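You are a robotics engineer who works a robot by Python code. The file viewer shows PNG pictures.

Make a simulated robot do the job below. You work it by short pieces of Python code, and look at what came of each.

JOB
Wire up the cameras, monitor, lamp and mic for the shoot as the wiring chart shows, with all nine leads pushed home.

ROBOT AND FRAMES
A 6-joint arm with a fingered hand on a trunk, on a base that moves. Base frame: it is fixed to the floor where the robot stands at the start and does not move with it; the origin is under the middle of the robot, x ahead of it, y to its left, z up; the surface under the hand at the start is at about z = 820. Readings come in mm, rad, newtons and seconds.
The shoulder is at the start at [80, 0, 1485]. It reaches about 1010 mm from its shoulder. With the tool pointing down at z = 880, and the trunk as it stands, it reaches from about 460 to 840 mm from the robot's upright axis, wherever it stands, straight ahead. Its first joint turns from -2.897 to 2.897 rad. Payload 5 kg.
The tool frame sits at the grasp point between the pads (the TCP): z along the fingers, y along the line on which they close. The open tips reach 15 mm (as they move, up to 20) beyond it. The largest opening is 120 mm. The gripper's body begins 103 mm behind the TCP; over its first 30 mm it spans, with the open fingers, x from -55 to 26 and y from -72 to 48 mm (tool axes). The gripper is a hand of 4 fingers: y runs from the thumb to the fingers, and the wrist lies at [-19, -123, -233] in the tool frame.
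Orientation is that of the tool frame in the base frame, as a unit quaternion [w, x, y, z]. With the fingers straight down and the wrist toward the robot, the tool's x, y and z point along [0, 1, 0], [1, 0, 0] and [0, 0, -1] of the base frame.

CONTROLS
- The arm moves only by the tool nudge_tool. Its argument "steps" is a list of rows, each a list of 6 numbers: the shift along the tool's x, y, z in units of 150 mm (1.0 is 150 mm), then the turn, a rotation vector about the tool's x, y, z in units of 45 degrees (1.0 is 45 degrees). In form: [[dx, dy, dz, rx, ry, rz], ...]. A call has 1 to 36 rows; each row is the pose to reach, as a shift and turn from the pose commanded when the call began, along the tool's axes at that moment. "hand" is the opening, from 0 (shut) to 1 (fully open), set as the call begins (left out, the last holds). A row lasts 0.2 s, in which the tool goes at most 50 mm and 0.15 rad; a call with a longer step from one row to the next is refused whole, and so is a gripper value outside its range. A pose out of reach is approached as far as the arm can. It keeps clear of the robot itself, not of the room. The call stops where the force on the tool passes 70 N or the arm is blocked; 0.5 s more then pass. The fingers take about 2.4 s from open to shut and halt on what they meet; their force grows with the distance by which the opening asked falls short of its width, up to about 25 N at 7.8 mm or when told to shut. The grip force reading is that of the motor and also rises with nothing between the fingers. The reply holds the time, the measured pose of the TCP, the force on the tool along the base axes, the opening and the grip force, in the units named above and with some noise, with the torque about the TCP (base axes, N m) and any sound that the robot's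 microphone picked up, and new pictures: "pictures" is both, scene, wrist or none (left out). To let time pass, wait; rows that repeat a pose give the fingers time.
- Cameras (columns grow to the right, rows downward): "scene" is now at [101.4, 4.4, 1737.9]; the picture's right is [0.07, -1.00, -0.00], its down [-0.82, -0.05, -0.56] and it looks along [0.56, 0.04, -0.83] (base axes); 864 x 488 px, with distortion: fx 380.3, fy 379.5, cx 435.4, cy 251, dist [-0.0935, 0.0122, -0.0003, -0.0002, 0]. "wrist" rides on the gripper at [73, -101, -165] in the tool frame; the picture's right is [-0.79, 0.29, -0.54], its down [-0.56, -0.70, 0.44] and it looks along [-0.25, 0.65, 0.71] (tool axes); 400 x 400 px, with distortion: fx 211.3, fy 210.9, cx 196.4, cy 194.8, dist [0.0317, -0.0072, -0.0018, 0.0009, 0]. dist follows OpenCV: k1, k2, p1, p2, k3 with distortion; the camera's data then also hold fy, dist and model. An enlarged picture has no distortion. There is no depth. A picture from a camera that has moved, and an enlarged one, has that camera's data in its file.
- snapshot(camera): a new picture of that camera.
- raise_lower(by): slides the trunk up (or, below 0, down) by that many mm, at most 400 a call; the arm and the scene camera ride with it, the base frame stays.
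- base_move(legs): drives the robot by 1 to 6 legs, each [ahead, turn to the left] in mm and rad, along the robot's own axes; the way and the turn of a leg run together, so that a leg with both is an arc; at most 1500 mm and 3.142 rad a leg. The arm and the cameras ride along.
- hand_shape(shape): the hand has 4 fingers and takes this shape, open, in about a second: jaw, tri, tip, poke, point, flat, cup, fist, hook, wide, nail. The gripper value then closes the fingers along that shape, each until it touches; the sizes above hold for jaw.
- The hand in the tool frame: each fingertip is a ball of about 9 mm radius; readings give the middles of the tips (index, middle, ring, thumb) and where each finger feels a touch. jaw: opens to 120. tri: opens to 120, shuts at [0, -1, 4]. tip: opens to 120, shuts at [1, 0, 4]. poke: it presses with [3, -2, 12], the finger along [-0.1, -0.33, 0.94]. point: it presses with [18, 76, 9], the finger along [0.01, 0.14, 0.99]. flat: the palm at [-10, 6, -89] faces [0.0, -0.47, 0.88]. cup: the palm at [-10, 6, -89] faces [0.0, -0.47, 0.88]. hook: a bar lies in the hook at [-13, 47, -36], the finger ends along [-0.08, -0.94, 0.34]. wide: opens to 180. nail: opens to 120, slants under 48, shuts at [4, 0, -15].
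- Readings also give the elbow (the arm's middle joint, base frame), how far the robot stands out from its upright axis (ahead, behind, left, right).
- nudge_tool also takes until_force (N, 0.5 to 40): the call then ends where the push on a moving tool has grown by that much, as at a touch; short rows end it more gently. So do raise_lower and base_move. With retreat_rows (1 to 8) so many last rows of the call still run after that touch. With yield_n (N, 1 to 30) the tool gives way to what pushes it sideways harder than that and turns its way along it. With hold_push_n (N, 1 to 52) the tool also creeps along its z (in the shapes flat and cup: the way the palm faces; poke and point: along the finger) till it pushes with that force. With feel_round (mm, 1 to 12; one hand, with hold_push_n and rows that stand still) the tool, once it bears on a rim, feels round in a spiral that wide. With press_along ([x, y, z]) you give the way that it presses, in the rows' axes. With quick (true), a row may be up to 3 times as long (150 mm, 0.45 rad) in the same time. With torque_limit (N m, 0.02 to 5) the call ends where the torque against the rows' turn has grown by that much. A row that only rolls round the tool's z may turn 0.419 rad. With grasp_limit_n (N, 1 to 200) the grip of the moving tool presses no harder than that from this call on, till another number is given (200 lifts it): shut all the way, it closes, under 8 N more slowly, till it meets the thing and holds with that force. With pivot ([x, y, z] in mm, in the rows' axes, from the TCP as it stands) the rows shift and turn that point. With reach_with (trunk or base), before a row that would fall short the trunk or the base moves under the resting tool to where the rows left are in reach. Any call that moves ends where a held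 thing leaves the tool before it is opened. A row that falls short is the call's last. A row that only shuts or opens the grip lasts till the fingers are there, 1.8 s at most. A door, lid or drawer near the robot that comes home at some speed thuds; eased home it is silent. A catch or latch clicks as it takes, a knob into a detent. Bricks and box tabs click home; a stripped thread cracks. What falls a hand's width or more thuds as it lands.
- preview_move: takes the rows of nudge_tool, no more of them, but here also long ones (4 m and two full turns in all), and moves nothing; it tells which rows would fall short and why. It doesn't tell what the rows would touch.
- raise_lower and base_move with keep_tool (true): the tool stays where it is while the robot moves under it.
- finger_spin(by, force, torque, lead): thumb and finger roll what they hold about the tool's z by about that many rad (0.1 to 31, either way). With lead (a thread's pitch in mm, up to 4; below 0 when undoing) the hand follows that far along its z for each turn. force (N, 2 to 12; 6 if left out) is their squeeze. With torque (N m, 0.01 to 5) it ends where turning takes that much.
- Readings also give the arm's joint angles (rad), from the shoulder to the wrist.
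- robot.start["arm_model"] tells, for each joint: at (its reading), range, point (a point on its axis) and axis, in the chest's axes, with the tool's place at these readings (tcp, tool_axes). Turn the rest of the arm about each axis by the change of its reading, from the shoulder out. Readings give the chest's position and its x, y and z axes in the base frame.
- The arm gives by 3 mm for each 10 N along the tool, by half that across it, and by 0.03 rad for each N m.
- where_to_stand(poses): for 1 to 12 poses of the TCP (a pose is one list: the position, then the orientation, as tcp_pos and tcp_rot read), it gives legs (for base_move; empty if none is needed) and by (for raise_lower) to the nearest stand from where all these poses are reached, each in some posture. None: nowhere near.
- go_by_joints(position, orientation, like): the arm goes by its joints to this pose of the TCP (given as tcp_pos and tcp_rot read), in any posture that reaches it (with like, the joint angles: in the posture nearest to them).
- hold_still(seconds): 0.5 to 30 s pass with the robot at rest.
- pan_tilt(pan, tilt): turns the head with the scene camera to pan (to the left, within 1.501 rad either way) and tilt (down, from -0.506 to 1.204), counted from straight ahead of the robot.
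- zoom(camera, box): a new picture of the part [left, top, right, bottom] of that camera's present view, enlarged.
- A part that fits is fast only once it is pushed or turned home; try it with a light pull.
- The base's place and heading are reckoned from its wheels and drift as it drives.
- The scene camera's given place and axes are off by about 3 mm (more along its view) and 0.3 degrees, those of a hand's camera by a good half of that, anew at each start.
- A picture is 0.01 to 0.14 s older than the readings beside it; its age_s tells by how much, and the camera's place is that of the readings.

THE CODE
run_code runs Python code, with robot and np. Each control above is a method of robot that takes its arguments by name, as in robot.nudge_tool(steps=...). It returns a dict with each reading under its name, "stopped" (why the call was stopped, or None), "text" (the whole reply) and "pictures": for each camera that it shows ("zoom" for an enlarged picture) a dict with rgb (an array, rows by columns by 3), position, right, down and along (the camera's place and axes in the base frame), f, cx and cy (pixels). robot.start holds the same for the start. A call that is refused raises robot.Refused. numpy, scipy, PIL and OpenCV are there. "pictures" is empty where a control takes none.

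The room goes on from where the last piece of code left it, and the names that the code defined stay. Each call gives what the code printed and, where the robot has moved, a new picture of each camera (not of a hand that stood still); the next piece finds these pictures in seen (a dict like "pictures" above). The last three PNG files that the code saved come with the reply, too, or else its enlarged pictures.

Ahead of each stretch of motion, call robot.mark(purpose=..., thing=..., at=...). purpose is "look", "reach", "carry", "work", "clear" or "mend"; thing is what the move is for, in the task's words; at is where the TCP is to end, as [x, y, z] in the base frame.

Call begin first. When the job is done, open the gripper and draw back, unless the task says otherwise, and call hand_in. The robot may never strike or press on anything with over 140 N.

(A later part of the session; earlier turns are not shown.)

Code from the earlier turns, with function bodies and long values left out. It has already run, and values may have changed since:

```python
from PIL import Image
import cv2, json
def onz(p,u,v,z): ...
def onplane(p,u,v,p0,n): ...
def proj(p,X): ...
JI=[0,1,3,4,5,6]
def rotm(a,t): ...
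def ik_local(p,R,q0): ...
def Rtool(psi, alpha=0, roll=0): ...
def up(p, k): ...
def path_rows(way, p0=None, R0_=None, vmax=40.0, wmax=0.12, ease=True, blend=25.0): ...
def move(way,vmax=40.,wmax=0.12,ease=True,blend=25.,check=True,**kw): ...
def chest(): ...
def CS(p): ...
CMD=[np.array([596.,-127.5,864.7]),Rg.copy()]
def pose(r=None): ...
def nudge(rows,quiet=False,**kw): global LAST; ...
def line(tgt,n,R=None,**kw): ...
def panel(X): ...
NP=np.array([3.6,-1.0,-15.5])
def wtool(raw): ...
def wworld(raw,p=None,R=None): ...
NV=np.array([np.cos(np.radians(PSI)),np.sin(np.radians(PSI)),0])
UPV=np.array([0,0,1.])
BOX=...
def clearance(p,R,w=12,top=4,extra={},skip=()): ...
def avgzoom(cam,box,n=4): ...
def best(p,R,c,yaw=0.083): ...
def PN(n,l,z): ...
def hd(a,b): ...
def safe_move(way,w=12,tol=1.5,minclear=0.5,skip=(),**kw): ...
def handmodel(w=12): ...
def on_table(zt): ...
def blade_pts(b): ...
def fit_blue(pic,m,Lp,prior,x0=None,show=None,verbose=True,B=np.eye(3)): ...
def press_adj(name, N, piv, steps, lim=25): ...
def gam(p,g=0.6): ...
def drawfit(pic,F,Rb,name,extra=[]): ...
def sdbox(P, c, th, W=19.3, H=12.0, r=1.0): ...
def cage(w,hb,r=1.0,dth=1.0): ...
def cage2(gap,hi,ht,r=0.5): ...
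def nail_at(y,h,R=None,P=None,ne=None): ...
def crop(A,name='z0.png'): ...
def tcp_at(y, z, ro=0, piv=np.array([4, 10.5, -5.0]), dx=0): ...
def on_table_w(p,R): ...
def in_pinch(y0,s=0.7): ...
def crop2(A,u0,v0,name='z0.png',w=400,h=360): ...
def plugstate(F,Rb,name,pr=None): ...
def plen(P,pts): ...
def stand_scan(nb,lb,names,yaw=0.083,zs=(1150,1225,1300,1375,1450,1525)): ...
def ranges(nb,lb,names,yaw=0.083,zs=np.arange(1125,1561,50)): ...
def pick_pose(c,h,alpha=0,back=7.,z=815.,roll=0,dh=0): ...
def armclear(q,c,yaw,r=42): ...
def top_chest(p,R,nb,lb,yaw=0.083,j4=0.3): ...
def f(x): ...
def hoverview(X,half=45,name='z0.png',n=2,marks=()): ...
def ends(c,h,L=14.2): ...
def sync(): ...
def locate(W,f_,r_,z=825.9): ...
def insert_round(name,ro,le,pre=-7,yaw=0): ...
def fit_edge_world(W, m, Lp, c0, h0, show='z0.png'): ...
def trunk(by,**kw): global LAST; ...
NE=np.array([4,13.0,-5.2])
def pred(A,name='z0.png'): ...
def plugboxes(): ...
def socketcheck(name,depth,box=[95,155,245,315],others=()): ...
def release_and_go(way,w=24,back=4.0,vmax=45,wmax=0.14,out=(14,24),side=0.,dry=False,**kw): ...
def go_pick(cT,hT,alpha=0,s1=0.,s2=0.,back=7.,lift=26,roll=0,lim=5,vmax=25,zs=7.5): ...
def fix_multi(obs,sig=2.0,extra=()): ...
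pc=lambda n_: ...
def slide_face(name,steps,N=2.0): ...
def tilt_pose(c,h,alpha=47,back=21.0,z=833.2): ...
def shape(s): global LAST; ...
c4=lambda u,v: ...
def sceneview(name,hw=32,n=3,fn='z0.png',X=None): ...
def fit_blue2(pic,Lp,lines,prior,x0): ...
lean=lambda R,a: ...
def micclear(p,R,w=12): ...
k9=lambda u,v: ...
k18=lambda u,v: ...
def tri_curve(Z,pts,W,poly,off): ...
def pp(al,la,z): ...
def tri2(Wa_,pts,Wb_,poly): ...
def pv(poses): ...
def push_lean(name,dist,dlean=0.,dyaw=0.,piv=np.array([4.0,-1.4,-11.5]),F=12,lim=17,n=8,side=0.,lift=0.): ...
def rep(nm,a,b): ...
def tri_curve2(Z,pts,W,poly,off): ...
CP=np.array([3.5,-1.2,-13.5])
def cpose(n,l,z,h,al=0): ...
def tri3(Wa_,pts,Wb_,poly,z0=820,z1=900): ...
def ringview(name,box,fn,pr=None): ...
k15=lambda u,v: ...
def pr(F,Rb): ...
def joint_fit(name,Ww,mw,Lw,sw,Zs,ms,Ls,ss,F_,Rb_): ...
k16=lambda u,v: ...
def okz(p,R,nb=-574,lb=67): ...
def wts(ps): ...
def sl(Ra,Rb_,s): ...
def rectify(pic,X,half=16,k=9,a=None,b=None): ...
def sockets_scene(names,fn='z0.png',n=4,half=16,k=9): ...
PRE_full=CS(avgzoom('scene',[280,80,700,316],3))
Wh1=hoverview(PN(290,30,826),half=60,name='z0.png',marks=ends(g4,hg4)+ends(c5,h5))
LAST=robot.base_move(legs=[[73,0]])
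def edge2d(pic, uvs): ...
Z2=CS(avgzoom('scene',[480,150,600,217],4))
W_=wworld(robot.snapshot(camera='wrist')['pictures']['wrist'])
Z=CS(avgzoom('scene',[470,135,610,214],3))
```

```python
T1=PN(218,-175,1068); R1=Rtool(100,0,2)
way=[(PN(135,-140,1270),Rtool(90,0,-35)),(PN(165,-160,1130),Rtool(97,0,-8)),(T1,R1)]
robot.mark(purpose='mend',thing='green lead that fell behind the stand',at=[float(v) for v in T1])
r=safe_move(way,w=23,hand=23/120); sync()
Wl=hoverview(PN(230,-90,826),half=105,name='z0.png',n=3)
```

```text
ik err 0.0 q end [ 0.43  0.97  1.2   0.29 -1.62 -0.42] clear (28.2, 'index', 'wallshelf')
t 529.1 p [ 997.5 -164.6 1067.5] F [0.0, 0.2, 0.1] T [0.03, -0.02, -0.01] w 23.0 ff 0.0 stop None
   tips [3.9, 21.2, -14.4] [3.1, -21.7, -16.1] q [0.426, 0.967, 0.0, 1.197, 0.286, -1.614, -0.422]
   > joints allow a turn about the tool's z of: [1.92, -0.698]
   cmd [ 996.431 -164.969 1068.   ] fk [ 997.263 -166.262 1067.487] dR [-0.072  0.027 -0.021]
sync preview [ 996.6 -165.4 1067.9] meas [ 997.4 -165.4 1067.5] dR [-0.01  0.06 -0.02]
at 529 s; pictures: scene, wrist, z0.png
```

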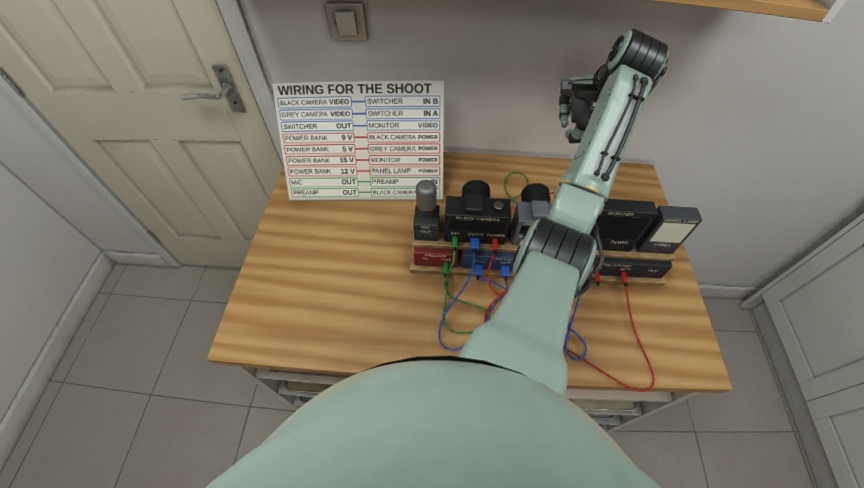

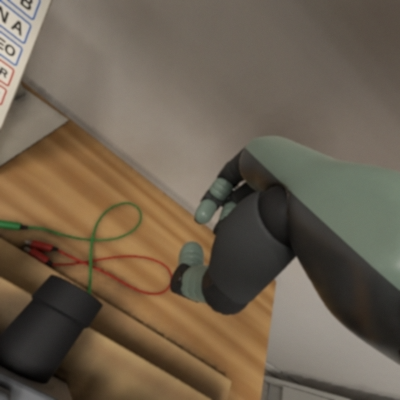

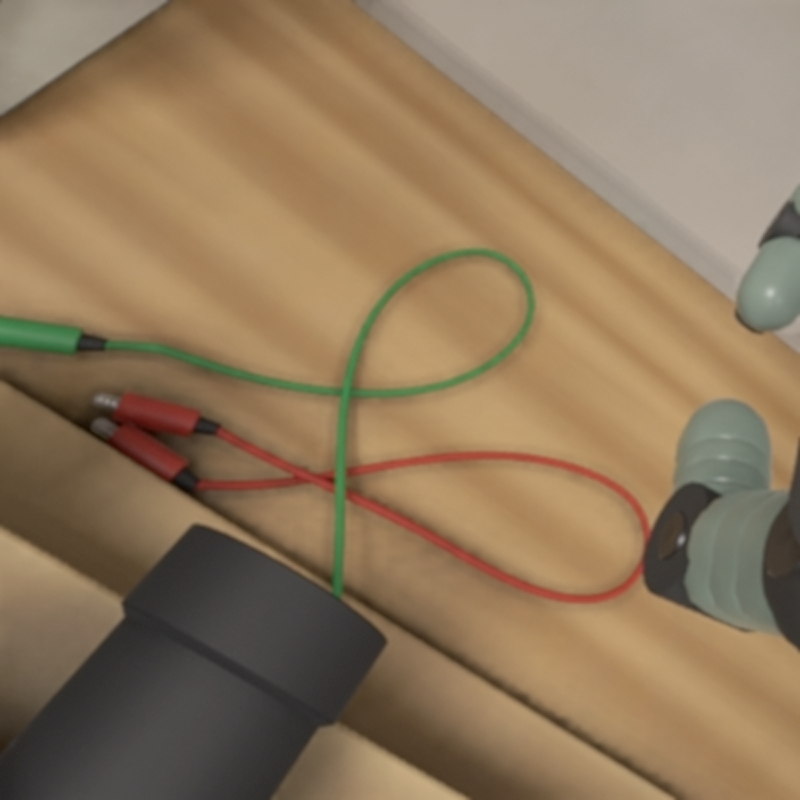

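```python
def pn(W,uv,z): return panel(onz(W,*uv,z)).round(1)
print('base rear edge',[pn(Wl,uv,840) for uv in [(3,380),(200,505),(500,690),(670,795)]])
print('shelf rear edge',[pn(Wl,uv,907) for uv in [(0,527),(125,603),(335,722),(465,797)]])
ra,ha=locate(Wl,(118,404),(198,423)); rb,hb=locate(Wl,(115,434),(180,472))
print('red cord a',[pn(Wl,uv,822) for uv in [(218,430),(320,478),(420,528),(520,585),(580,598),(630,580),(648,540),(620,495),(560,462),(480,455),(400,464),(320,478),(260,486),(200,485)]])
print('green',[pn(Wl,uv,822) for uv in [(105,345),(160,350),(250,378),(345,392),(450,383),(520,340),(530,290),(480,252),(420,268),(365,330),(345,392),(340,490),(337,595)]])
Wl2=wworld(up(avgzoom('wrist',[0,190,70,260],3),2)); Image.fromarray(gam(Wl2,0.6)).save('z0.png')
Wl3=wworld(up(avgzoom('wrist',[0,250,150,400],3),2)); Image.fromarray(gam(Wl3,0.5)).save('z1.png')
```

```text
base rear edge [array([168.7,   4.3, 840. ]), array([168. , -80.1, 840. ]), array([ 168.3, -225.5,  840. ]), array([ 168.5, -320. ,  840. ])]
shelf rear edge [array([128.1, -47. , 907. ]), array([127.5, -88.5, 907. ]), array([ 128.2, -162.9,  907. ]), array([ 128.4, -213.8,  907. ])]
[956.7 -34.4 825.9] [189.5 -41.6 825.9] hd 114.4 len 29.6
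[943.4 -43.8 825.9] [175.5 -49.7 825.9] hd 96.5 len 28.7
red cord a [array([197.1, -63. , 822. ]), array([ 203. , -109.4,  822. ]), array([ 208.2, -159. ,  822. ]), array([ 211.2, -214.1,  822. ]), array([ 221.1, -243.9,  822. ]), array([ 241.4, -263.4,  822. ]), array([ 263.4, -262.5,  822. ]), array([ 274.5, -236.9,  822. ]), array([ 270.6, -199.4,  822. ]), array([ 250.6, -162.7,  822. ]), array([ 226.4, -133.9,  822. ]), array([ 203. , -109.4,  822. ]), array([187.8, -91.9, 822. ]), array([176.3, -73.2, 822. ])]
green [array([201. ,  -5.6, 822. ]), array([210.9, -22.2, 822. ]), array([221.5, -57.4, 822. ]), array([239.4, -93. , 822. ]), array([ 271.4, -129.3,  822. ]), array([ 312.5, -145. ,  822. ]), array([ 340.3, -133. ,  822. ]), array([340.7, -98.5, 822. ]), array([312.2, -80.2, 822. ]), array([268.8, -80.6, 822. ]), array([239.4, -93. , 822. ]), array([ 203.3, -119.6,  822. ]), array([ 168.8, -146.3,  822. ])]
at 529 s; pictures: z0.png, z1.png
```

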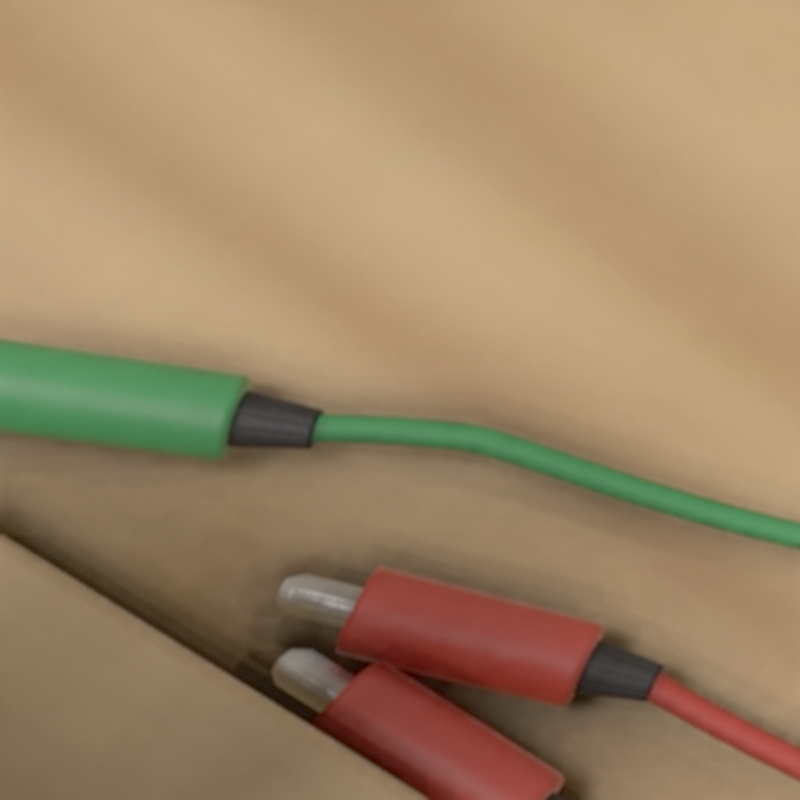

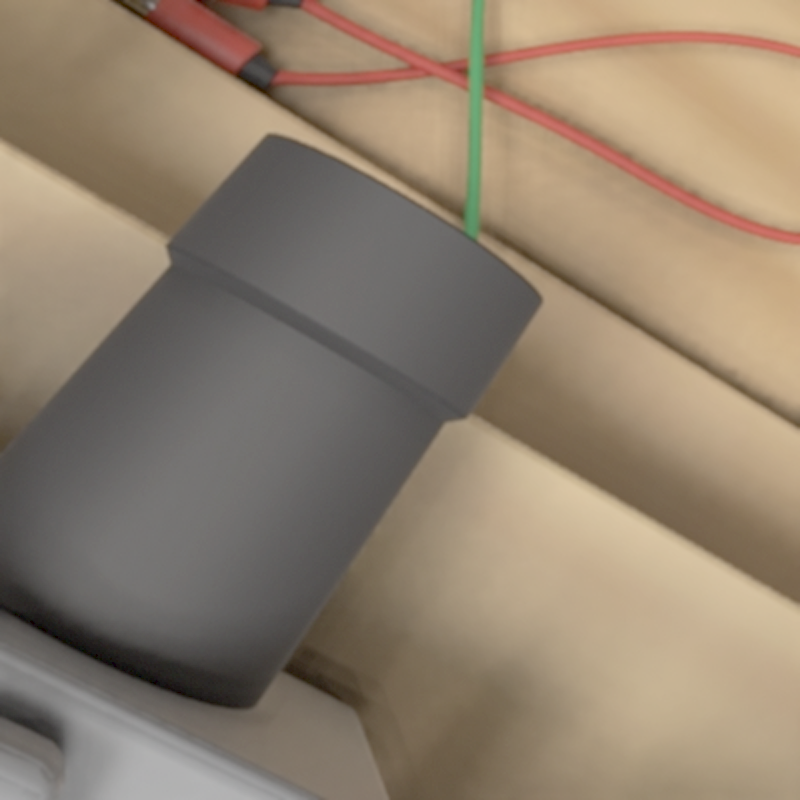

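```python
print(NP)
for uv in [(480,455),(420,528)]:
    X=onz(Wl,*uv,822); print('mm per px',np.linalg.norm(X-Wl['position'])/Wl['f'])
Wt=wtool(up(avgzoom('wrist',[170,190,240,260],3),2)); Image.fromarray(gam(Wt,0.5)).save('z0.png')
print(panel(onz(Wl2,236,413,825.4)),panel(onz(Wl2,0,385,825.4)),hd(onz(Wl2,0,385,825.4),onz(Wl2,236,413,825.4)))
print('cord dia green',np.linalg.norm(onz(Wl2,400,415,822)-onz(Wl2,400,443,822)),'red',np.linalg.norm(onz(Wl2,740,708,822)-onz(Wl2,725,737,822)))
```

```text
[  3.6  -1.  -15.5]
mm per px 0.5449675310521297
mm per px 0.5308379992184029
[196.603   1.532 825.4  ] [184.334  23.551 825.4  ] 124.0060302547897
cord dia green 4.1675465766534545 red 4.369775208925864
at 529 s; pictures: z0.png
```

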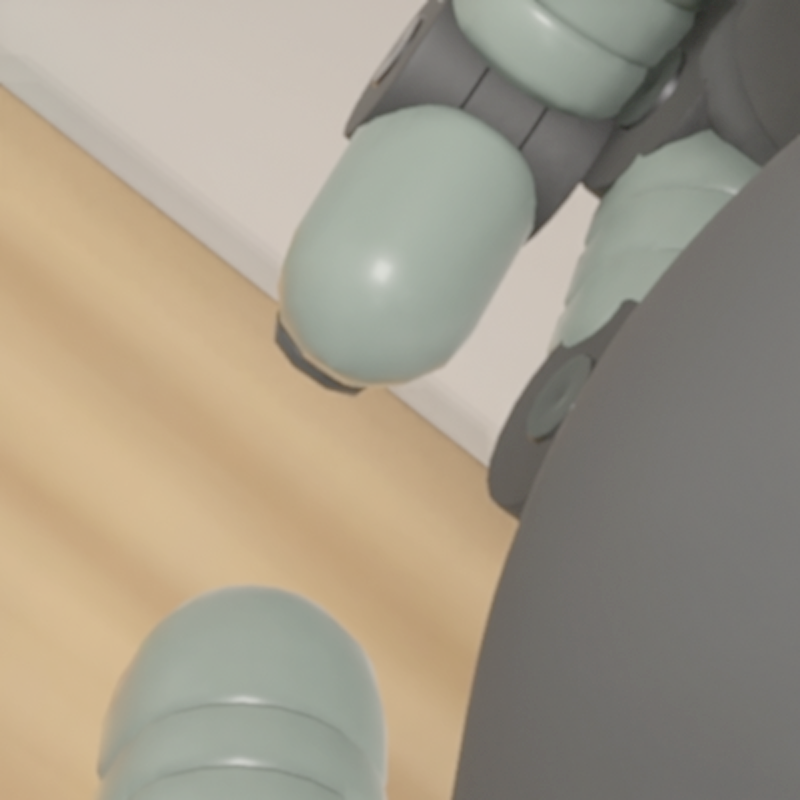

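```python
Zs=CS(avgzoom('scene',[470,150,570,206],4)); Image.fromarray(cv2.resize(gam(Zs,0.6),None,fx=1.5,fy=1.5,interpolation=cv2.INTER_CUBIC)).save('z0.png')
Wg=wworld(up(avgzoom('wrist',[60,190,170,300],4),2)); Image.fromarray(gam(Wg,0.6)).save('z1.png')
BOX['base']=([-10,-455,820],[168.5,160,840]); BOX['shelf']=([13,-450,893],[128.5,160,907])
print('lens',[pn(Wl3,uv,z_) for uv in [(270,135),(540,298)] for z_ in (940,950,960)])
print(NE)
```

```text
lens [array([150. , -90.7, 940. ]), array([148.9, -91.4, 950. ]), array([147.7, -92.1, 960. ]), array([ 150.5, -156.8,  940. ]), array([ 149.3, -155.3,  950. ]), array([ 148.2, -153.8,  960. ])]
[ 4.  13.  -5.2]
at 529 s; pictures: z0.png, z1.png
```

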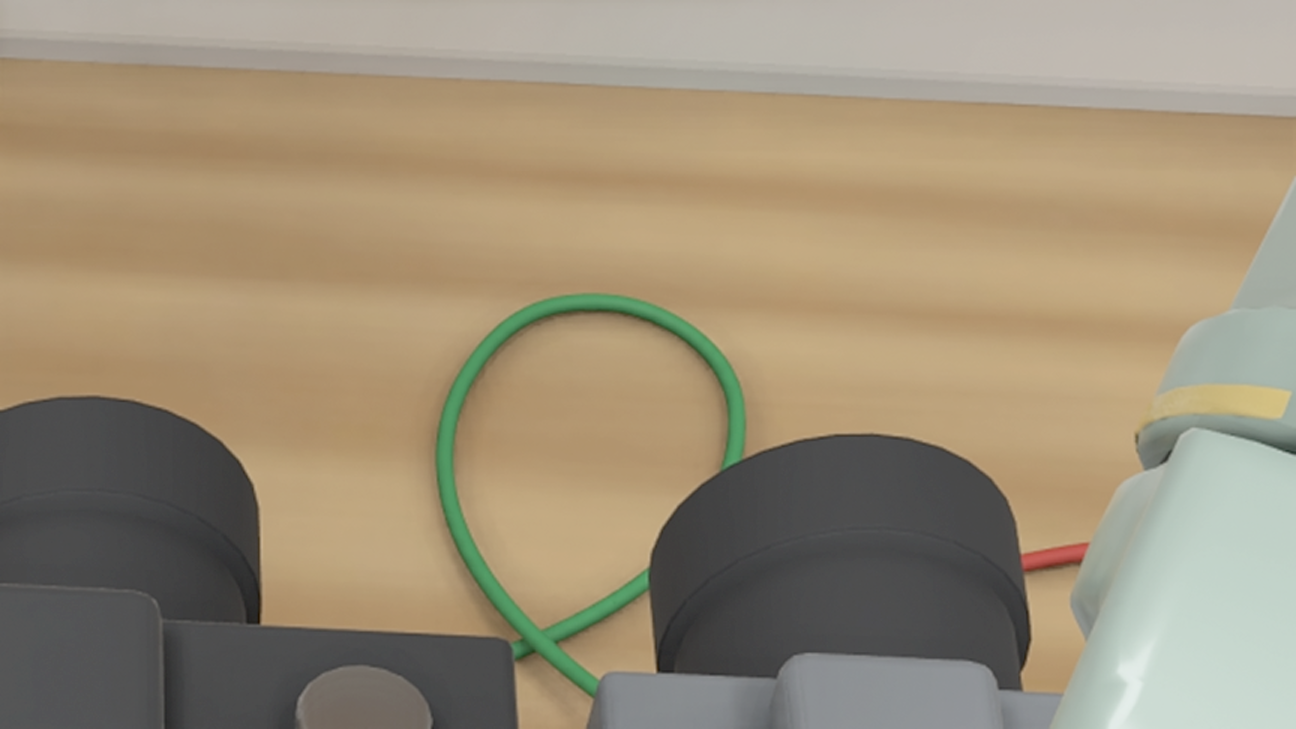

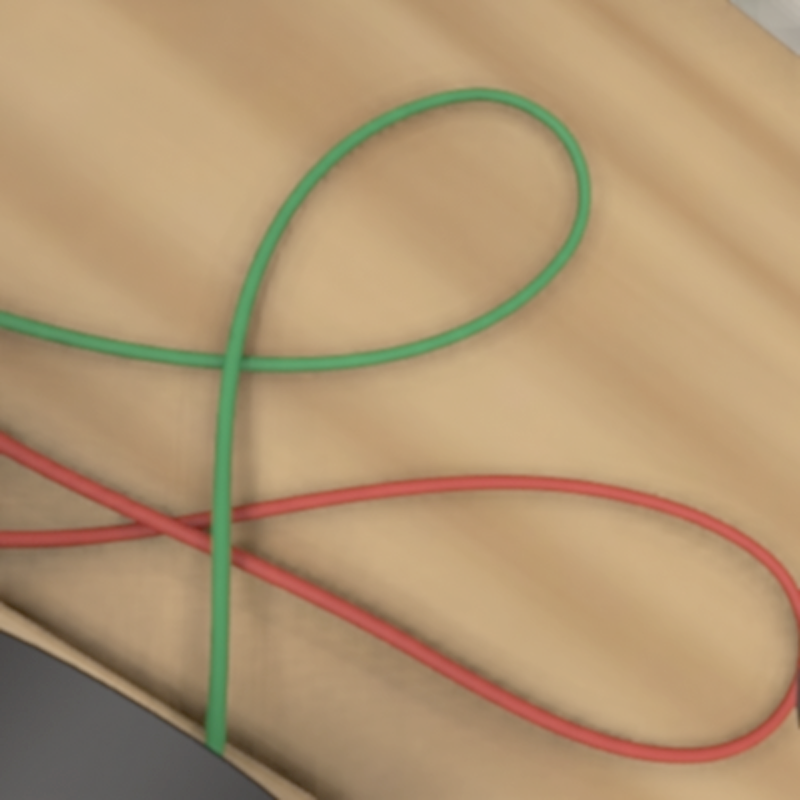

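```python
print('BC lens',[pn(Wh1,uv,950) for uv in [(165,753),(305,797)]])
BOX['GClens']=([80,-156,915],[150,-90,983]); BOX['BClens']=([85,-15,915],[155,52,987])
polyS=[k15(*uv) for uv in [(660,735),(597,686),(560,660),(537,640),(500,600),(470,555),(450,505),(444,460),(452,408),(480,355),(520,318),(590,301),(660,315),(710,352),(735,400),(733,460),(700,525),(650,579),(600,608),(537,640),(513,652)]]
pts=[(226,420),(233,362),(245,305),(268,245),(305,187),(360,137),(420,107),(480,94),(540,112),(578,160),(583,215),(550,272),(450,337),(380,358),(300,365)]
for uv,(d,X) in zip(pts,tri3(Wg,pts,Zs,polyS,815,870)): print(uv,round(d,1),panel(X).round(1))
polyR=[k15(*uv) for uv in [(950,585),(1022,563),(1088,551),(1150,546)]]
for uv in [(560,485),(620,494),(680,510),(740,540)]:
    d,X=tri3(Wg,[uv],Zs,polyR,810,870)[0]; print('red',uv,round(d,1),panel(X).round(1))
```

```text
BC lens [array([146.5,  46.6, 950. ]), array([152.6,  19.9, 950. ])]
(226, 420) 0.1 [ 215.8 -102.5  865.8]
(233, 362) 0.0 [237.6 -93.9 828.8]
(245, 305) 0.0 [251.6 -86.8 825.2]
(268, 245) 0.0 [268.2 -81.  822.8]
(305, 187) 0.1 [287.5 -77.8 820. ]
(360, 137) 0.1 [310.4 -79.3 815. ]
(420, 107) 0.0 [311.6 -88.1 849. ]
(480, 94) 0.1 [335.6 -97.1 829.5]
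(540, 112) 0.0 [ 344.6 -113.4  825.8]
(578, 160) 0.0 [ 340.7 -130.7  823.5]
(583, 215) 0.1 [ 329.8 -141.9  818.8]
(550, 272) 2.0 [ 311.1 -144.3  815. ]
(450, 337) 0.4 [ 260.9 -130.5  861.8]
(380, 358) 0.0 [ 256.9 -121.1  833.8]
(300, 365) 0.0 [ 245.3 -106.8  831. ]
red (560, 485) 15.3 [ 256.7 -177.8  833. ]
red (620, 494) 0.0 [ 266.2 -194.   826.2]
red (680, 510) 0.1 [ 271.7 -210.5  827. ]
red (740, 540) 1.7 [ 273.6 -229.   829.2]
at 529 s; pictures: none, as the robot has not moved
```

```python
def evalpose(p,R,w=14,chests=(1250,1275,1300,1325,1346,1375,1400,1430,1460),nb=-576.5,lb=68):
    cl=[(d+(9 if a=='flange' else 0),a,b) for d,a,b in clearance(p,R,w,4,skip=['table'])]; cl=min(cl); out=None
    for cz_ in chests:
        q,e=best(p,R,PN(nb,lb,cz_))
        if e<0.5 and q[3]>0.3:
            a=armclear(q,PN(nb,lb,cz_),0.083)
            if out is None or a[0]>out[1][0]: out=(cz_,a)
    return cl,out
Gp=[onz(Wg,233,362,828.8),onz(Wg,226,420,833.5),onz(Wg,221,480,836.5)]
print([panel(x).round(1) for x in Gp], hd(Gp[0],Gp[2]))
for h_ in (30,42,55,65):
  for al,ro in [(0,0),(-8,0),(0,6),(-8,6)]:
    R=Rtool(h_,al,ro); p=Gp[1]-R@CP; print(h_,al,ro,evalpose(p,R))
```

```text
[array([237.6, -93.9, 828.8]), array([ 224.4, -101.7,  833.5]), array([ 212.2, -109.7,  836.5])] 36.787843401746635
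30 0 0 ((-2.5999999999999996, 'flange', 'BClens'), (1400, (16, 'BChump')))
30 -8 0 ((5.8, 'flange', 'BClens'), (1346, (18, 'BChump')))
30 0 6 ((5.0, 'palm', 'GClens'), (1400, (35, 'BChump')))
30 -8 6 ((21.0, 'flange', 'BClens'), (1346, (36, 'BChump')))
42 0 0 ((-4.5, 'palm', 'GClens'), (1430, (16, 'BChump')))
42 -8 0 ((0.5, 'flange', 'BClens'), (1400, (21, 'BChump')))
42 0 6 ((-4.4, 'flange', 'GClens'), (1430, (39, 'BClens')))
42 -8 6 ((16.7, 'flange', 'GClens'), (1375, (32, 'BChump')))
55 0 0 ((-17.4, 'flange', 'GClens'), (1460, (19, 'BC')))
55 -8 0 ((2.9000000000000004, 'flange', 'GClens'), (1430, (18, 'BChump')))
55 0 6 ((-15.0, 'flange', 'GClens'), (1430, (34, 'BC')))
55 -8 6 ((4.5, 'flange', 'GClens'), (1400, (33, 'BChump')))
65 0 0 ((-28.799999999999997, 'flange', 'GClens'), (1430, (15, 'BC')))
65 -8 0 ((-9.399999999999999, 'flange', 'GClens'), (1460, (23, 'BC')))
65 0 6 ((-18.2, 'flange', 'GClens'), (1430, (33, 'BC')))
65 -8 6 ((-4.1, 'flange', 'GClens'), (1430, (40, 'BC')))
at 529 s; pictures: none, as the robot has not moved
```

```python
Rp=[onz(Wg,*uv,822) for uv in [(240,514),(330,498),(420,487),(500,483),(560,485),(620,494),(680,510),(740,540),(785,585)]]
Ra=[onz(Wg,*uv,822) for uv in [(300,590),(400,643),(500,695),(580,733),(640,752),(700,757),(760,740),(795,700)]]
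for L_,nm in ((Rp,'b'),(Ra,'a')):
  for i in range(1,len(L_)-1):
    h0=hd(L_[i-1],L_[i+1]); res=[]
    for dh in (-25,0,25):
      for al,ro in [(0,0),(8,0),(-8,0),(8,4),(0,4),(15,3)]:
        p,R=pick_pose(L_[i],h0+dh,al,0,roll=ro); cl,o=evalpose(p,R,chests=(1250,1300,1346,1400))
        if o: res.append((min(cl[0],o[1][0]),dh,al,ro,cl,o))
    print(nm,panel(L_[i]).round(),round(h0),sorted(res,key=lambda x:-x[0])[:1])
```

```text
b [ 226. -133.  822.] 137 [(-8.3, -25, 0, 4, (-8.3, 'flange', 'GClens'), (1346, (-1, 'MON')))]
b [ 240. -149.  822.] 133 [(-1.8, -25, 0, 4, (-1.8, 'cam', 'GClens'), (1346, (4, 'MON')))]
b [ 252. -166.  822.] 129 [(-4, -25, 0, 4, (-1.8, 'cam', 'GClens'), (1300, (-4, 'MON')))]
b [ 261. -180.  822.] 123 [(0.7, -25, 0, 4, (0.7, 'cam', 'GClens'), (1300, (1, 'MON')))]
b [ 268. -195.  822.] 117 [(-2.6, -25, -8, 0, (-2.6, 'cam', 'GClens'), (1300, (0, 'MON')))]
b [ 274. -212.  822.] 108 [(7, -25, -8, 0, (17.3, 'flange', 'GClens'), (1300, (7, 'MON')))]
b [ 276. -231.  822.] 94 [(3, -25, -8, 0, (17.6, 'flange', 'GClens'), (1250, (3, 'GChump')))]
a [ 207. -168.  822.] 100 [(-12, 0, 0, 4, (-9.7, 'thumb', 'base'), (1400, (-12, 'MON')))]
a [ 210. -196.  822.] 101 [(-10, -25, 0, 4, (-9.899999999999999, 'flange', 'MON'), (1400, (-10, 'MON')))]
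a [ 212. -219.  822.] 105 [(-11, -25, 0, 4, (-8.600000000000001, 'flange', 'MON'), (1400, (-11, 'MON')))]
a [ 216. -235.  822.] 114 [(-16, -25, 0, 4, (-4.4, 'flange', 'MON'), (1346, (-16, 'MON')))]
a [ 223. -250.  822.] 129 [(-20, 0, -8, 0, (3.1, 'cam', 'MON'), (1250, (-20, 'MON')))]
a [ 235. -263.  822.] 151 []
at 529 s; pictures: none, as the robot has not moved
```

```python
def dry(way,p0=None,R0_=None,q0=None,w=12,c=None,skip=(),**pk_):
    c=chest()[0] if c is None else c; Rz=rotm(UPV,0.083); q=np.array(LAST['joint angles']) if q0 is None else q0; em=0; cl=[]; ac=[]; Q=[]
    ps=path_rows(way,p0,R0_,**pk_)
    for p,R in ps:
        q,e=ik_local(Rz.T@(p-c),Rz.T@R,q); em=max(em,e); cl.append(clearance(p,R,w,1,skip=skip)[0]); ac.append(armclear(q,c,0.083)); Q.append(q[JI])
    print(len(ps),'rows; err',round(em,1),'q',np.min(Q,0).round(2),np.max(Q,0).round(2),min(cl),min(ac)); return q
def cp(n,l,z,h,al=0,ro=0): R=Rtool(h,al,ro); return PN(n,l,z)-R@CP,R
print('chart foot',pn(Wh1,(85,460),820),pn(Wh1,(0,412),820),[panel(onz(PRE_full,*k18(*uv),820)).round() for uv in [(593,446),(350,446),(98,446)]])
Rg_=Rtool(33,-8,6); pg_=Gp[1]-Rg_@CP; print(panel(pg_),evalpose(pg_,Rg_,chests=(1346,)))
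q=dry([(PN(235,-125,960),Rtool(55,-4,4)),(pg_+UPV*45,Rg_)],w=23)
q=dry([(pg_,Rg_)],pg_+UPV*45,Rg_,q,w=18,skip=['table'])
carry1=[cp(232,-98,930,40,-4,3),cp(228,-70,1060,65,0,-10),cp(200,5,1210,88,0,-35),cp(184,60,1268,95,0,-45)]
q=dry(carry1,pg_,Rg_,q,skip=['table'],vmax=24)
carry2=[cp(184,215,1268,100,0,-45),cp(60,430,1255,90,0,-40)]
q=dry(carry2,*carry1[-1],q,vmax=24)
lay=[cp(25,420,1215,80,0,-36),cp(10,330,1150,65,0,-28),cp(-60,290,1040,40,0,-12),cp(-135,370,960,25,0,0),cp(-110,345,890,18),cp(-65,305,836,15)]
q=dry(lay,*carry2[-1],q,vmax=28,skip=['table'])
```

```text
chart foot [223.9  93.1 820. ] [222.1 118.9 820. ] [array([230.,  94., 820.]), array([217., 303., 820.]), array([203., 519., 820.])]
[ 219.655 -104.113  820.564] ((19.8, 'flange', 'BClens'), (1346, (31, 'BChump')))
11 rows; err 0.0 q [ 0.11  0.84  0.74 -0.51 -1.6  -0.36] [ 0.4   0.94  1.26  0.24 -1.43  0.93] (29.4, 'palm', 'GClens') (56, 'BChump')
3 rows; err 0.0 q [ 0.11  0.91  0.55 -0.53 -1.39  0.95] [ 0.11  0.93  0.69 -0.52 -1.29  1.01] (10.8, 'flange', 'BClens') (30, 'BChump')
22 rows; err 0.0 q [ 0.07  0.63  0.65 -0.52 -1.5  -0.03] [ 0.13  0.9   2.11  0.07 -1.31  0.97] (13.2, 'flange', 'BClens') (34, 'BChump')
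19 rows; err 0.0 q [-0.85  0.63  1.97 -0.9  -1.51 -0.02] [ 0.04  0.7   2.11  0.06 -1.29  0.37] (17.5, 'index', 'wallshelf') (166, 'michead')
24 rows; err 91.3 q [-0.97  0.21  1.58 -1.2  -2.01  0.41] [-0.75  0.69  2.02 -0.67 -1.54  1.83] (106.8, 'index', 'base') (135, 'table')
at 529 s; pictures: none, as the robot has not moved
```

```python
robot.mark(purpose='mend',thing='green lead, by its cord',at=[float(v) for v in pg_])
r=safe_move([(PN(235,-125,965),Rtool(55,-4,4)),(pg_+UPV*48,Rg_)],w=23,vmax=34,hand=18/120); sync()
Wg2=hoverview(Gp[1],half=70,name='z0.png',n=3,marks=Gp)
```

```text
ik err 0.0 q end [ 0.12  0.9   0.75 -0.51 -1.44  0.92] clear (31.3, 'palm', 'GClens')
t 531.7 p [991.5 -94.  867.5] F [0.7, 0.2, 0.0] T [-0.05, -0.02, -0.02] w 18.2 ff 0.1 stop None
   tips [4.1, 18.7, -14.9] [3.1, -19.3, -16.9] q [0.117, 0.901, 0.0, 0.754, -0.515, -1.436, 0.923]
   > joints allow a turn about the tool's z of: [0.175, -1.571]
   cmd [992.05  -94.198 868.564] fk [992.784 -95.588 868.973] dR [-0.255 -0.034  0.089]
sync preview [992.1 -93.8 869. ] meas [992.1 -94.8 868.2] dR [-0.16  0.14  0.03]
mark [323.4 364.3]
mark [399.2 402. ]
mark [467.1 435. ]
at 532 s; pictures: scene, wrist, z0.png
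```

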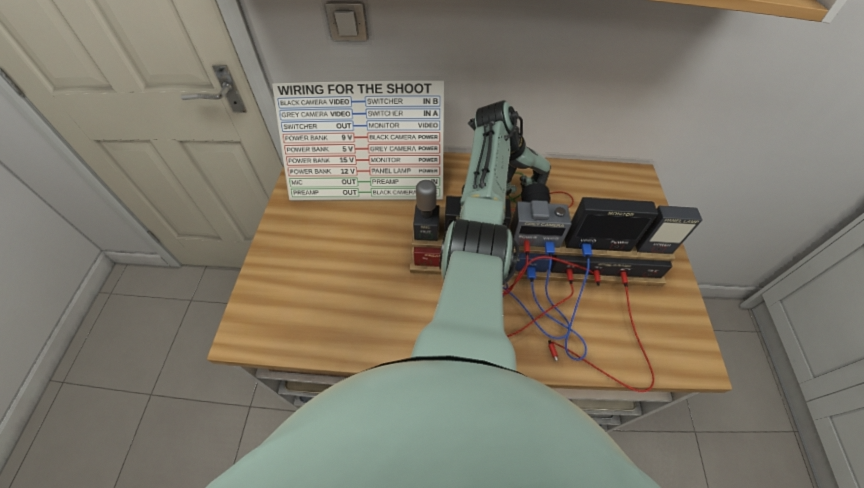

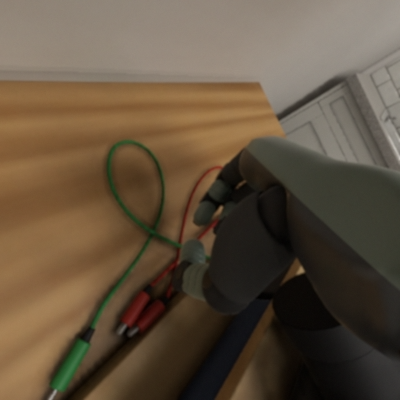

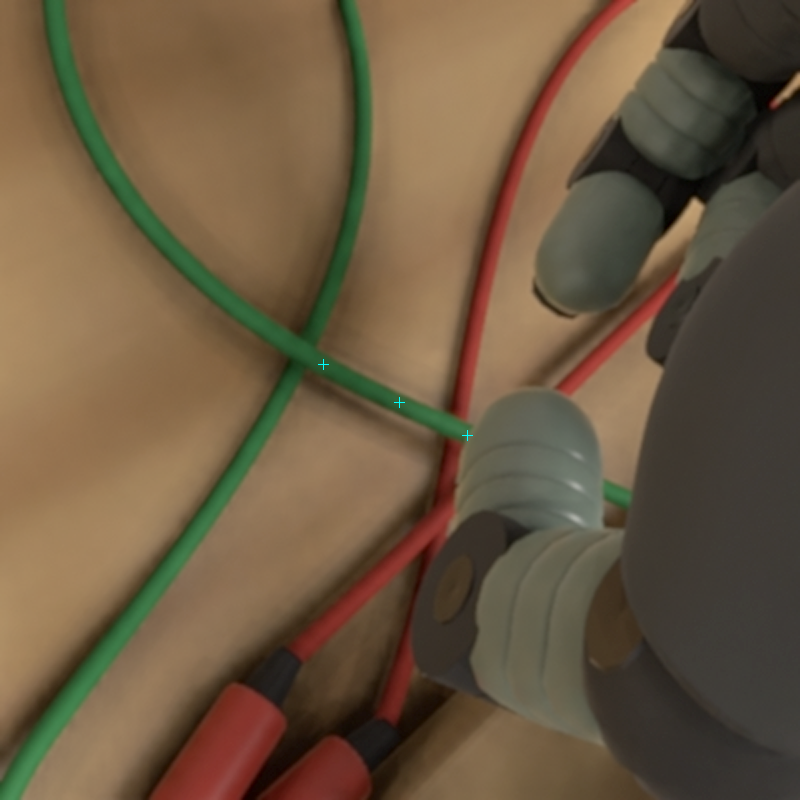

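```python
r=move([(pg_+UPV*14,Rg_),(pg_-UPV*0.5,Rg_)],vmax=16,blend=6.)
r=nudge([[0,0,0,0,0,0]],hand=0,grasp_limit_n=9)
r=line(CMD[0]+UPV*24+NV*3,3)
Wg3=hoverview(CMD[0],half=70,name='z0.png',n=2)
```

```text
t 533.0 p [992.6 -92.8 819.7] F [0.4, -0.2, -0.4] T [0.02, 0.0, 0.0] w 18.2 ff 0.1 stop None
   tips [4.1, 18.7, -14.9] [3.1, -19.3, -16.9] q [0.119, 0.937, 0.0, 0.538, -0.525, -1.283, 1.009]
   > joints allow a turn about the tool's z of: [0.0, -1.396]
   cmd [992.05  -94.198 820.064] fk [992.051 -94.864 819.384] dR [0.41  0.16  0.142]
t 534.5 p [992.5 -92.7 819.8] F [0.1, 0.5, 0.1] T [0.02, -0.01, -0.03] w 0.0 ff 8.7 stop None
   tips [5.2, 6.1, -14.1] [2.8, -11.2, -16.3] q [0.119, 0.937, 0.0, 0.541, -0.525, -1.285, 1.009]
   > mean force: [0.05, 0.03, -0.15]
   > joints allow a turn about the tool's z of: [0.0, -1.396]
   cmd [992.05  -94.198 820.064] fk [992.386 -94.947 820.47 ] dR [0.41  0.16  0.142]
t 535.6 p [994.7 -92.8 844.5] F [0.1, -0.4, 0.7] T [0.01, -0.03, 0.0] w 0.0 ff 9.1 stop None
   tips [7.4, 6.3, -13.5] [4.0, -11.0, -16.6] q [0.119, 0.929, 0.0, 0.628, -0.515, -1.354, 0.969]
   > joints allow a turn about the tool's z of: [0.0, -1.396]
   cmd [995.039 -93.943 844.064] fk [995.093 -95.061 844.304] dR [0.41  0.16  0.142]
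at 536 s; pictures: scene, wrist, z0.png
```

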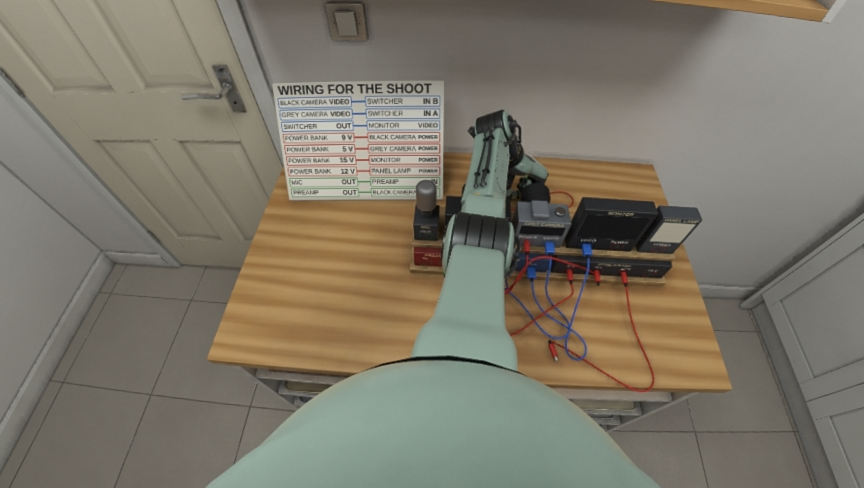

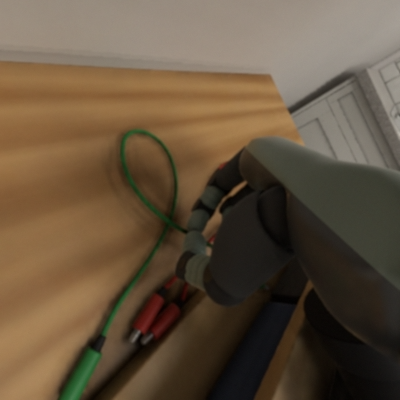

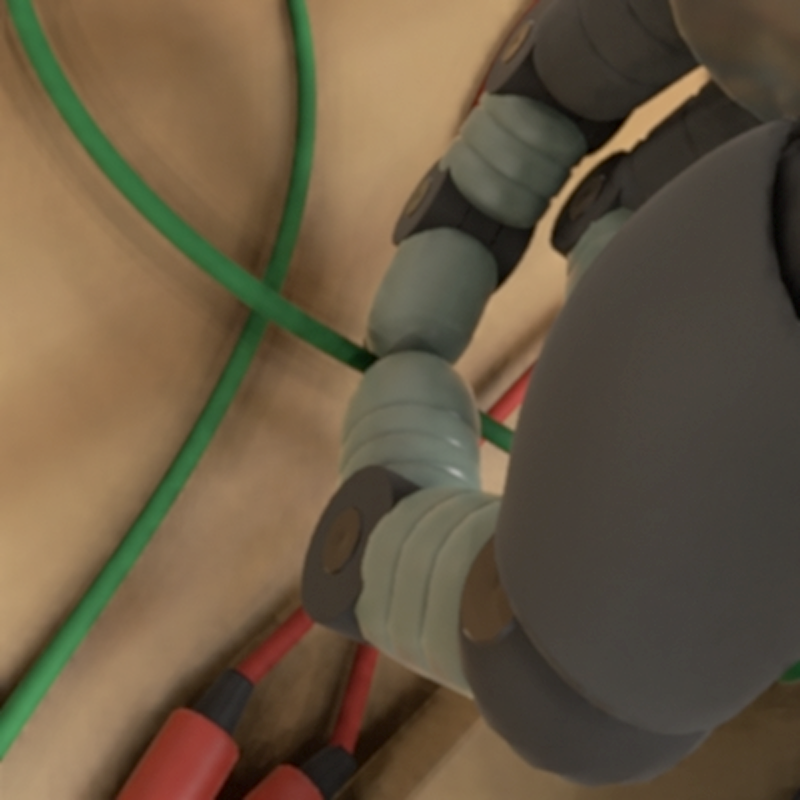

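```python
print([proj(Wg3,x).round() for x in Gp],[proj(Wg3,x+UPV*20).round() for x in Gp])
p,R=pose()
for z_ in (-14,-10,-7,-4): print(z_,proj(Wg3,p+R@np.array([4,-2,z_])).round())
print([pn(Wg3,(262,300),z_) for z_ in (822,)])
Wq=wworld(up(avgzoom('wrist',[170,210,220,260],3),2)); Image.fromarray(gam(Wq,0.45)).save('z0.png')
```

```text
[array([269., 367.]), array([350., 408.]), array([423., 443.])] [array([333., 348.]), array([420., 392.]), array([496., 431.])]
-14 [422. 374.]
-10 [409. 382.]
-7 [399. 387.]
-4 [390. 393.]
[array([ 247.5, -103.2,  822. ])]
at 536 s; pictures: z0.png
```

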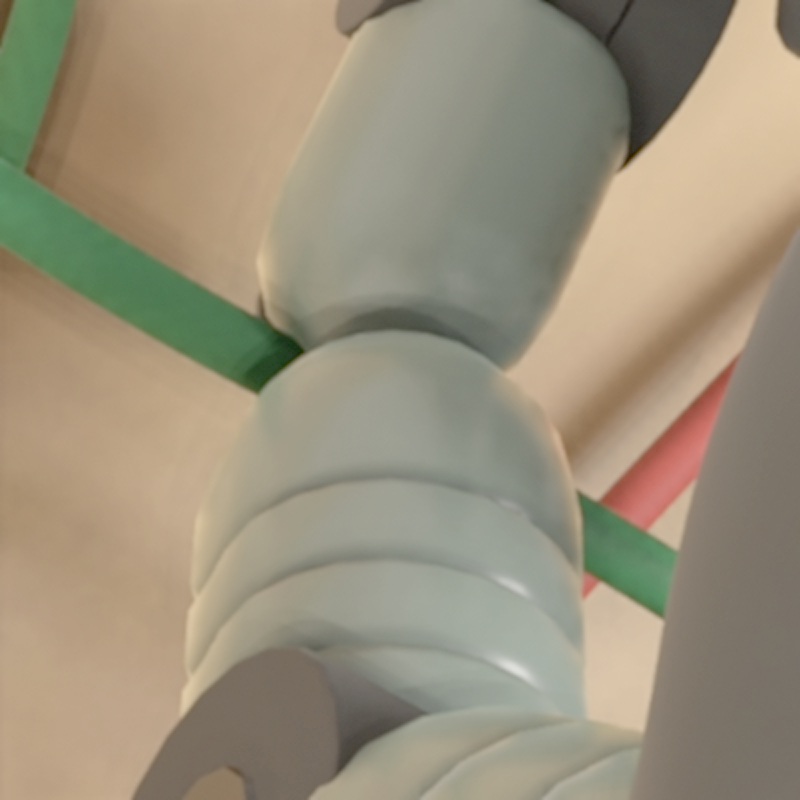

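```python
CP2=np.array([4.,-2,-7.5])
def cp(n,l,z,h,al=0,ro=0): R=Rtool(h,al,ro); return PN(n,l,z)-R@CP2,R
robot.mark(purpose='carry',thing='green lead, round the left end of the stand to the front',at=[float(v) for v in cp(-65,305,830,15)[0]])
carry1=[cp(240,-95,925,40,-4,3),cp(238,-60,1020,60,0,-3),cp(222,-25,1095,78,0,-10)]
r=safe_move(carry1,vmax=22,wmax=0.08,skip=['table'])
Z=CS(avgzoom('scene',[420,70,640,194],2)); Image.fromarray(cv2.resize(gam(Z,0.7),None,fx=1.5,fy=1.5,interpolation=cv2.INTER_CUBIC)).save('z0.png')
```

```text
ik err 0.0 q end [ 0.12  0.74  1.65 -0.13 -1.58  0.12] clear (26.7, 'flange', 'BClens')
t 539.2 p [ 990.3  -20.6 1089. ] F [0.0, 0.7, 0.1] T [0.0, 0.05, 0.0] w 0.0 ff 8.7 stop None
   tips [7.4, 6.3, -13.5] [4.0, -11.0, -16.6] q [0.127, 0.747, 0.0, 1.648, -0.122, -1.583, 0.113]
   > joints allow a turn about the tool's z of: [1.571, -1.92]
   cmd [ 990.025  -19.765 1087.961] fk [ 990.504  -22.094 1088.367] dR [ 0.01   0.134 -0.054]
at 539 s; pictures: scene, wrist, z0.png
```

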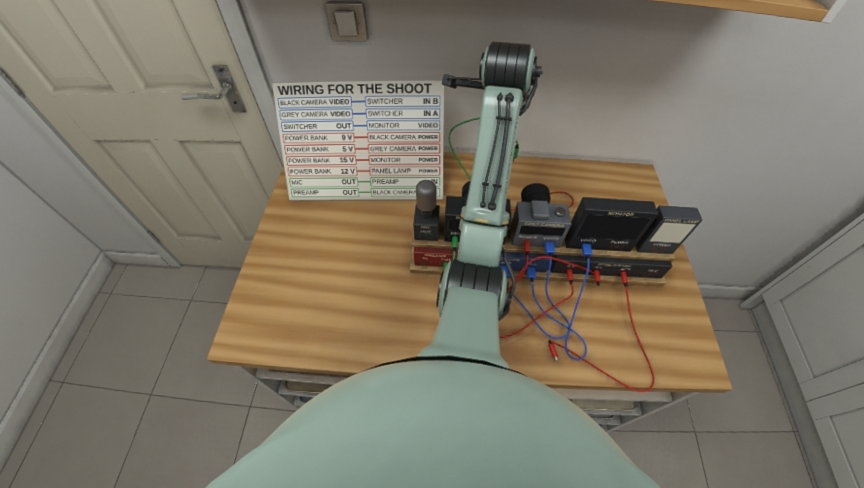

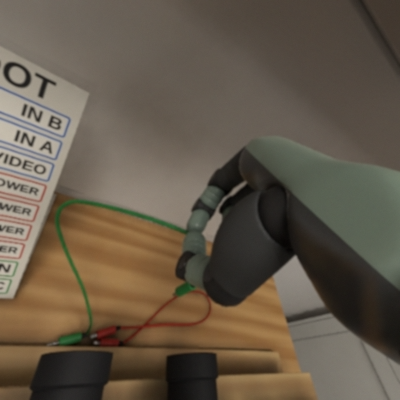

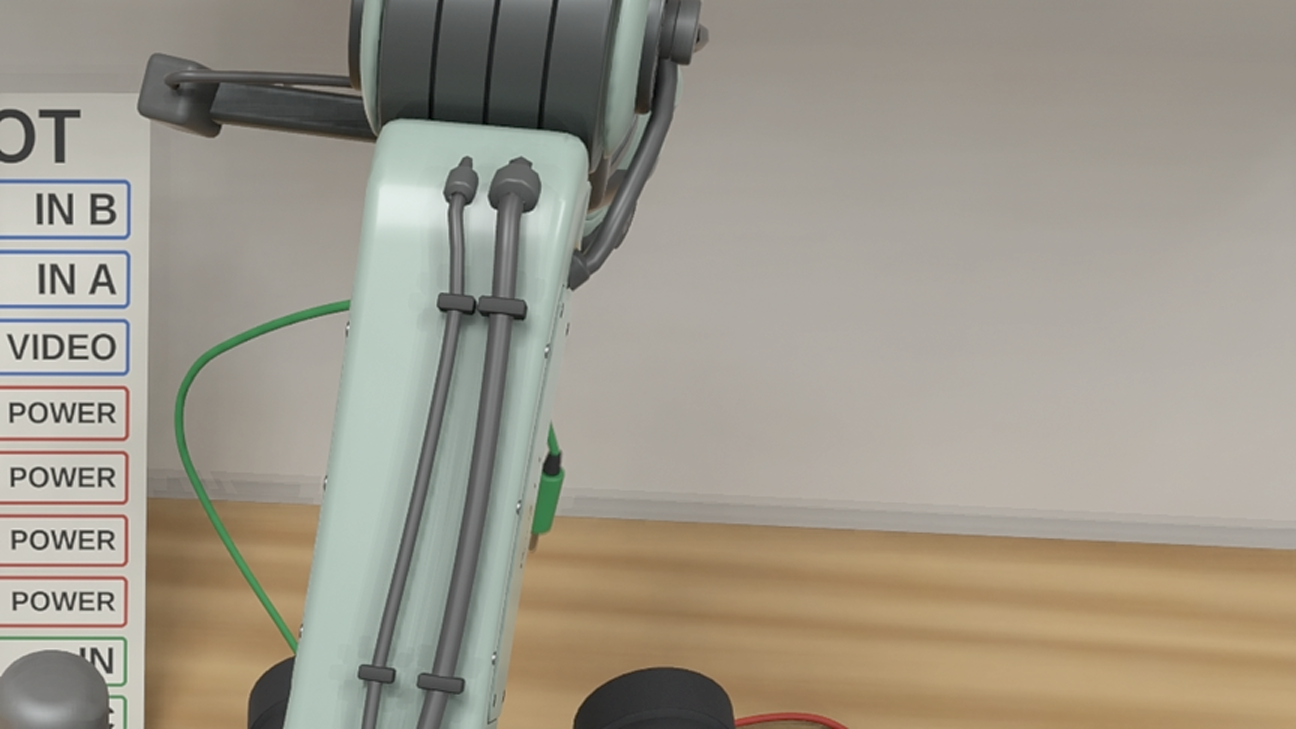

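```python
carry2=[cp(205,-15,1180,88,0,-22),cp(188,0,1262,95,0,-38),cp(186,60,1266,97,0,-39),cp(184,175,1266,100,0,-39),cp(135,310,1266,100,0,-35)]
q=dry(carry2,vmax=19,wmax=0.08)
r=safe_move(carry2,vmax=19,wmax=0.08,minclear=8)
Z=CS(avgzoom('scene',[200,30,560,232],1)); Image.fromarray(cv2.resize(gam(Z,0.7),None,fx=1.5,fy=1.5,interpolation=cv2.INTER_CUBIC)).save('z0.png')
```

```text
28 rows; err 0.0 q [-0.46  0.7   1.68 -0.35 -1.58 -0.07] [ 0.19  0.74  2.09  0.18 -1.46  0.12] (9.4, 'index', 'wallshelf') (104, 'wallshelf')
ik err 0.0 q end [-0.46  0.74  2.07 -0.35 -1.57  0.12] clear (9.4, 'index', 'wallshelf')
t 547.8 p [ 879.2  308.2 1261.9] F [0.0, -0.4, 1.1] T [-0.01, -0.02, 0.01] w 0.0 ff 9.4 stop None
   tips [7.4, 6.3, -13.5] [4.0, -11.0, -16.6] q [-0.452, 0.745, 0.0, 2.066, -0.347, -1.576, 0.122]
   > joints allow a turn about the tool's z of: [1.396, -1.571]
   cmd [ 879.018  308.305 1261.004] fk [ 880.865  307.321 1261.278] dR [ 0.384  0.093 -0.179]
at 548 s; pictures: scene, wrist, z0.png
```

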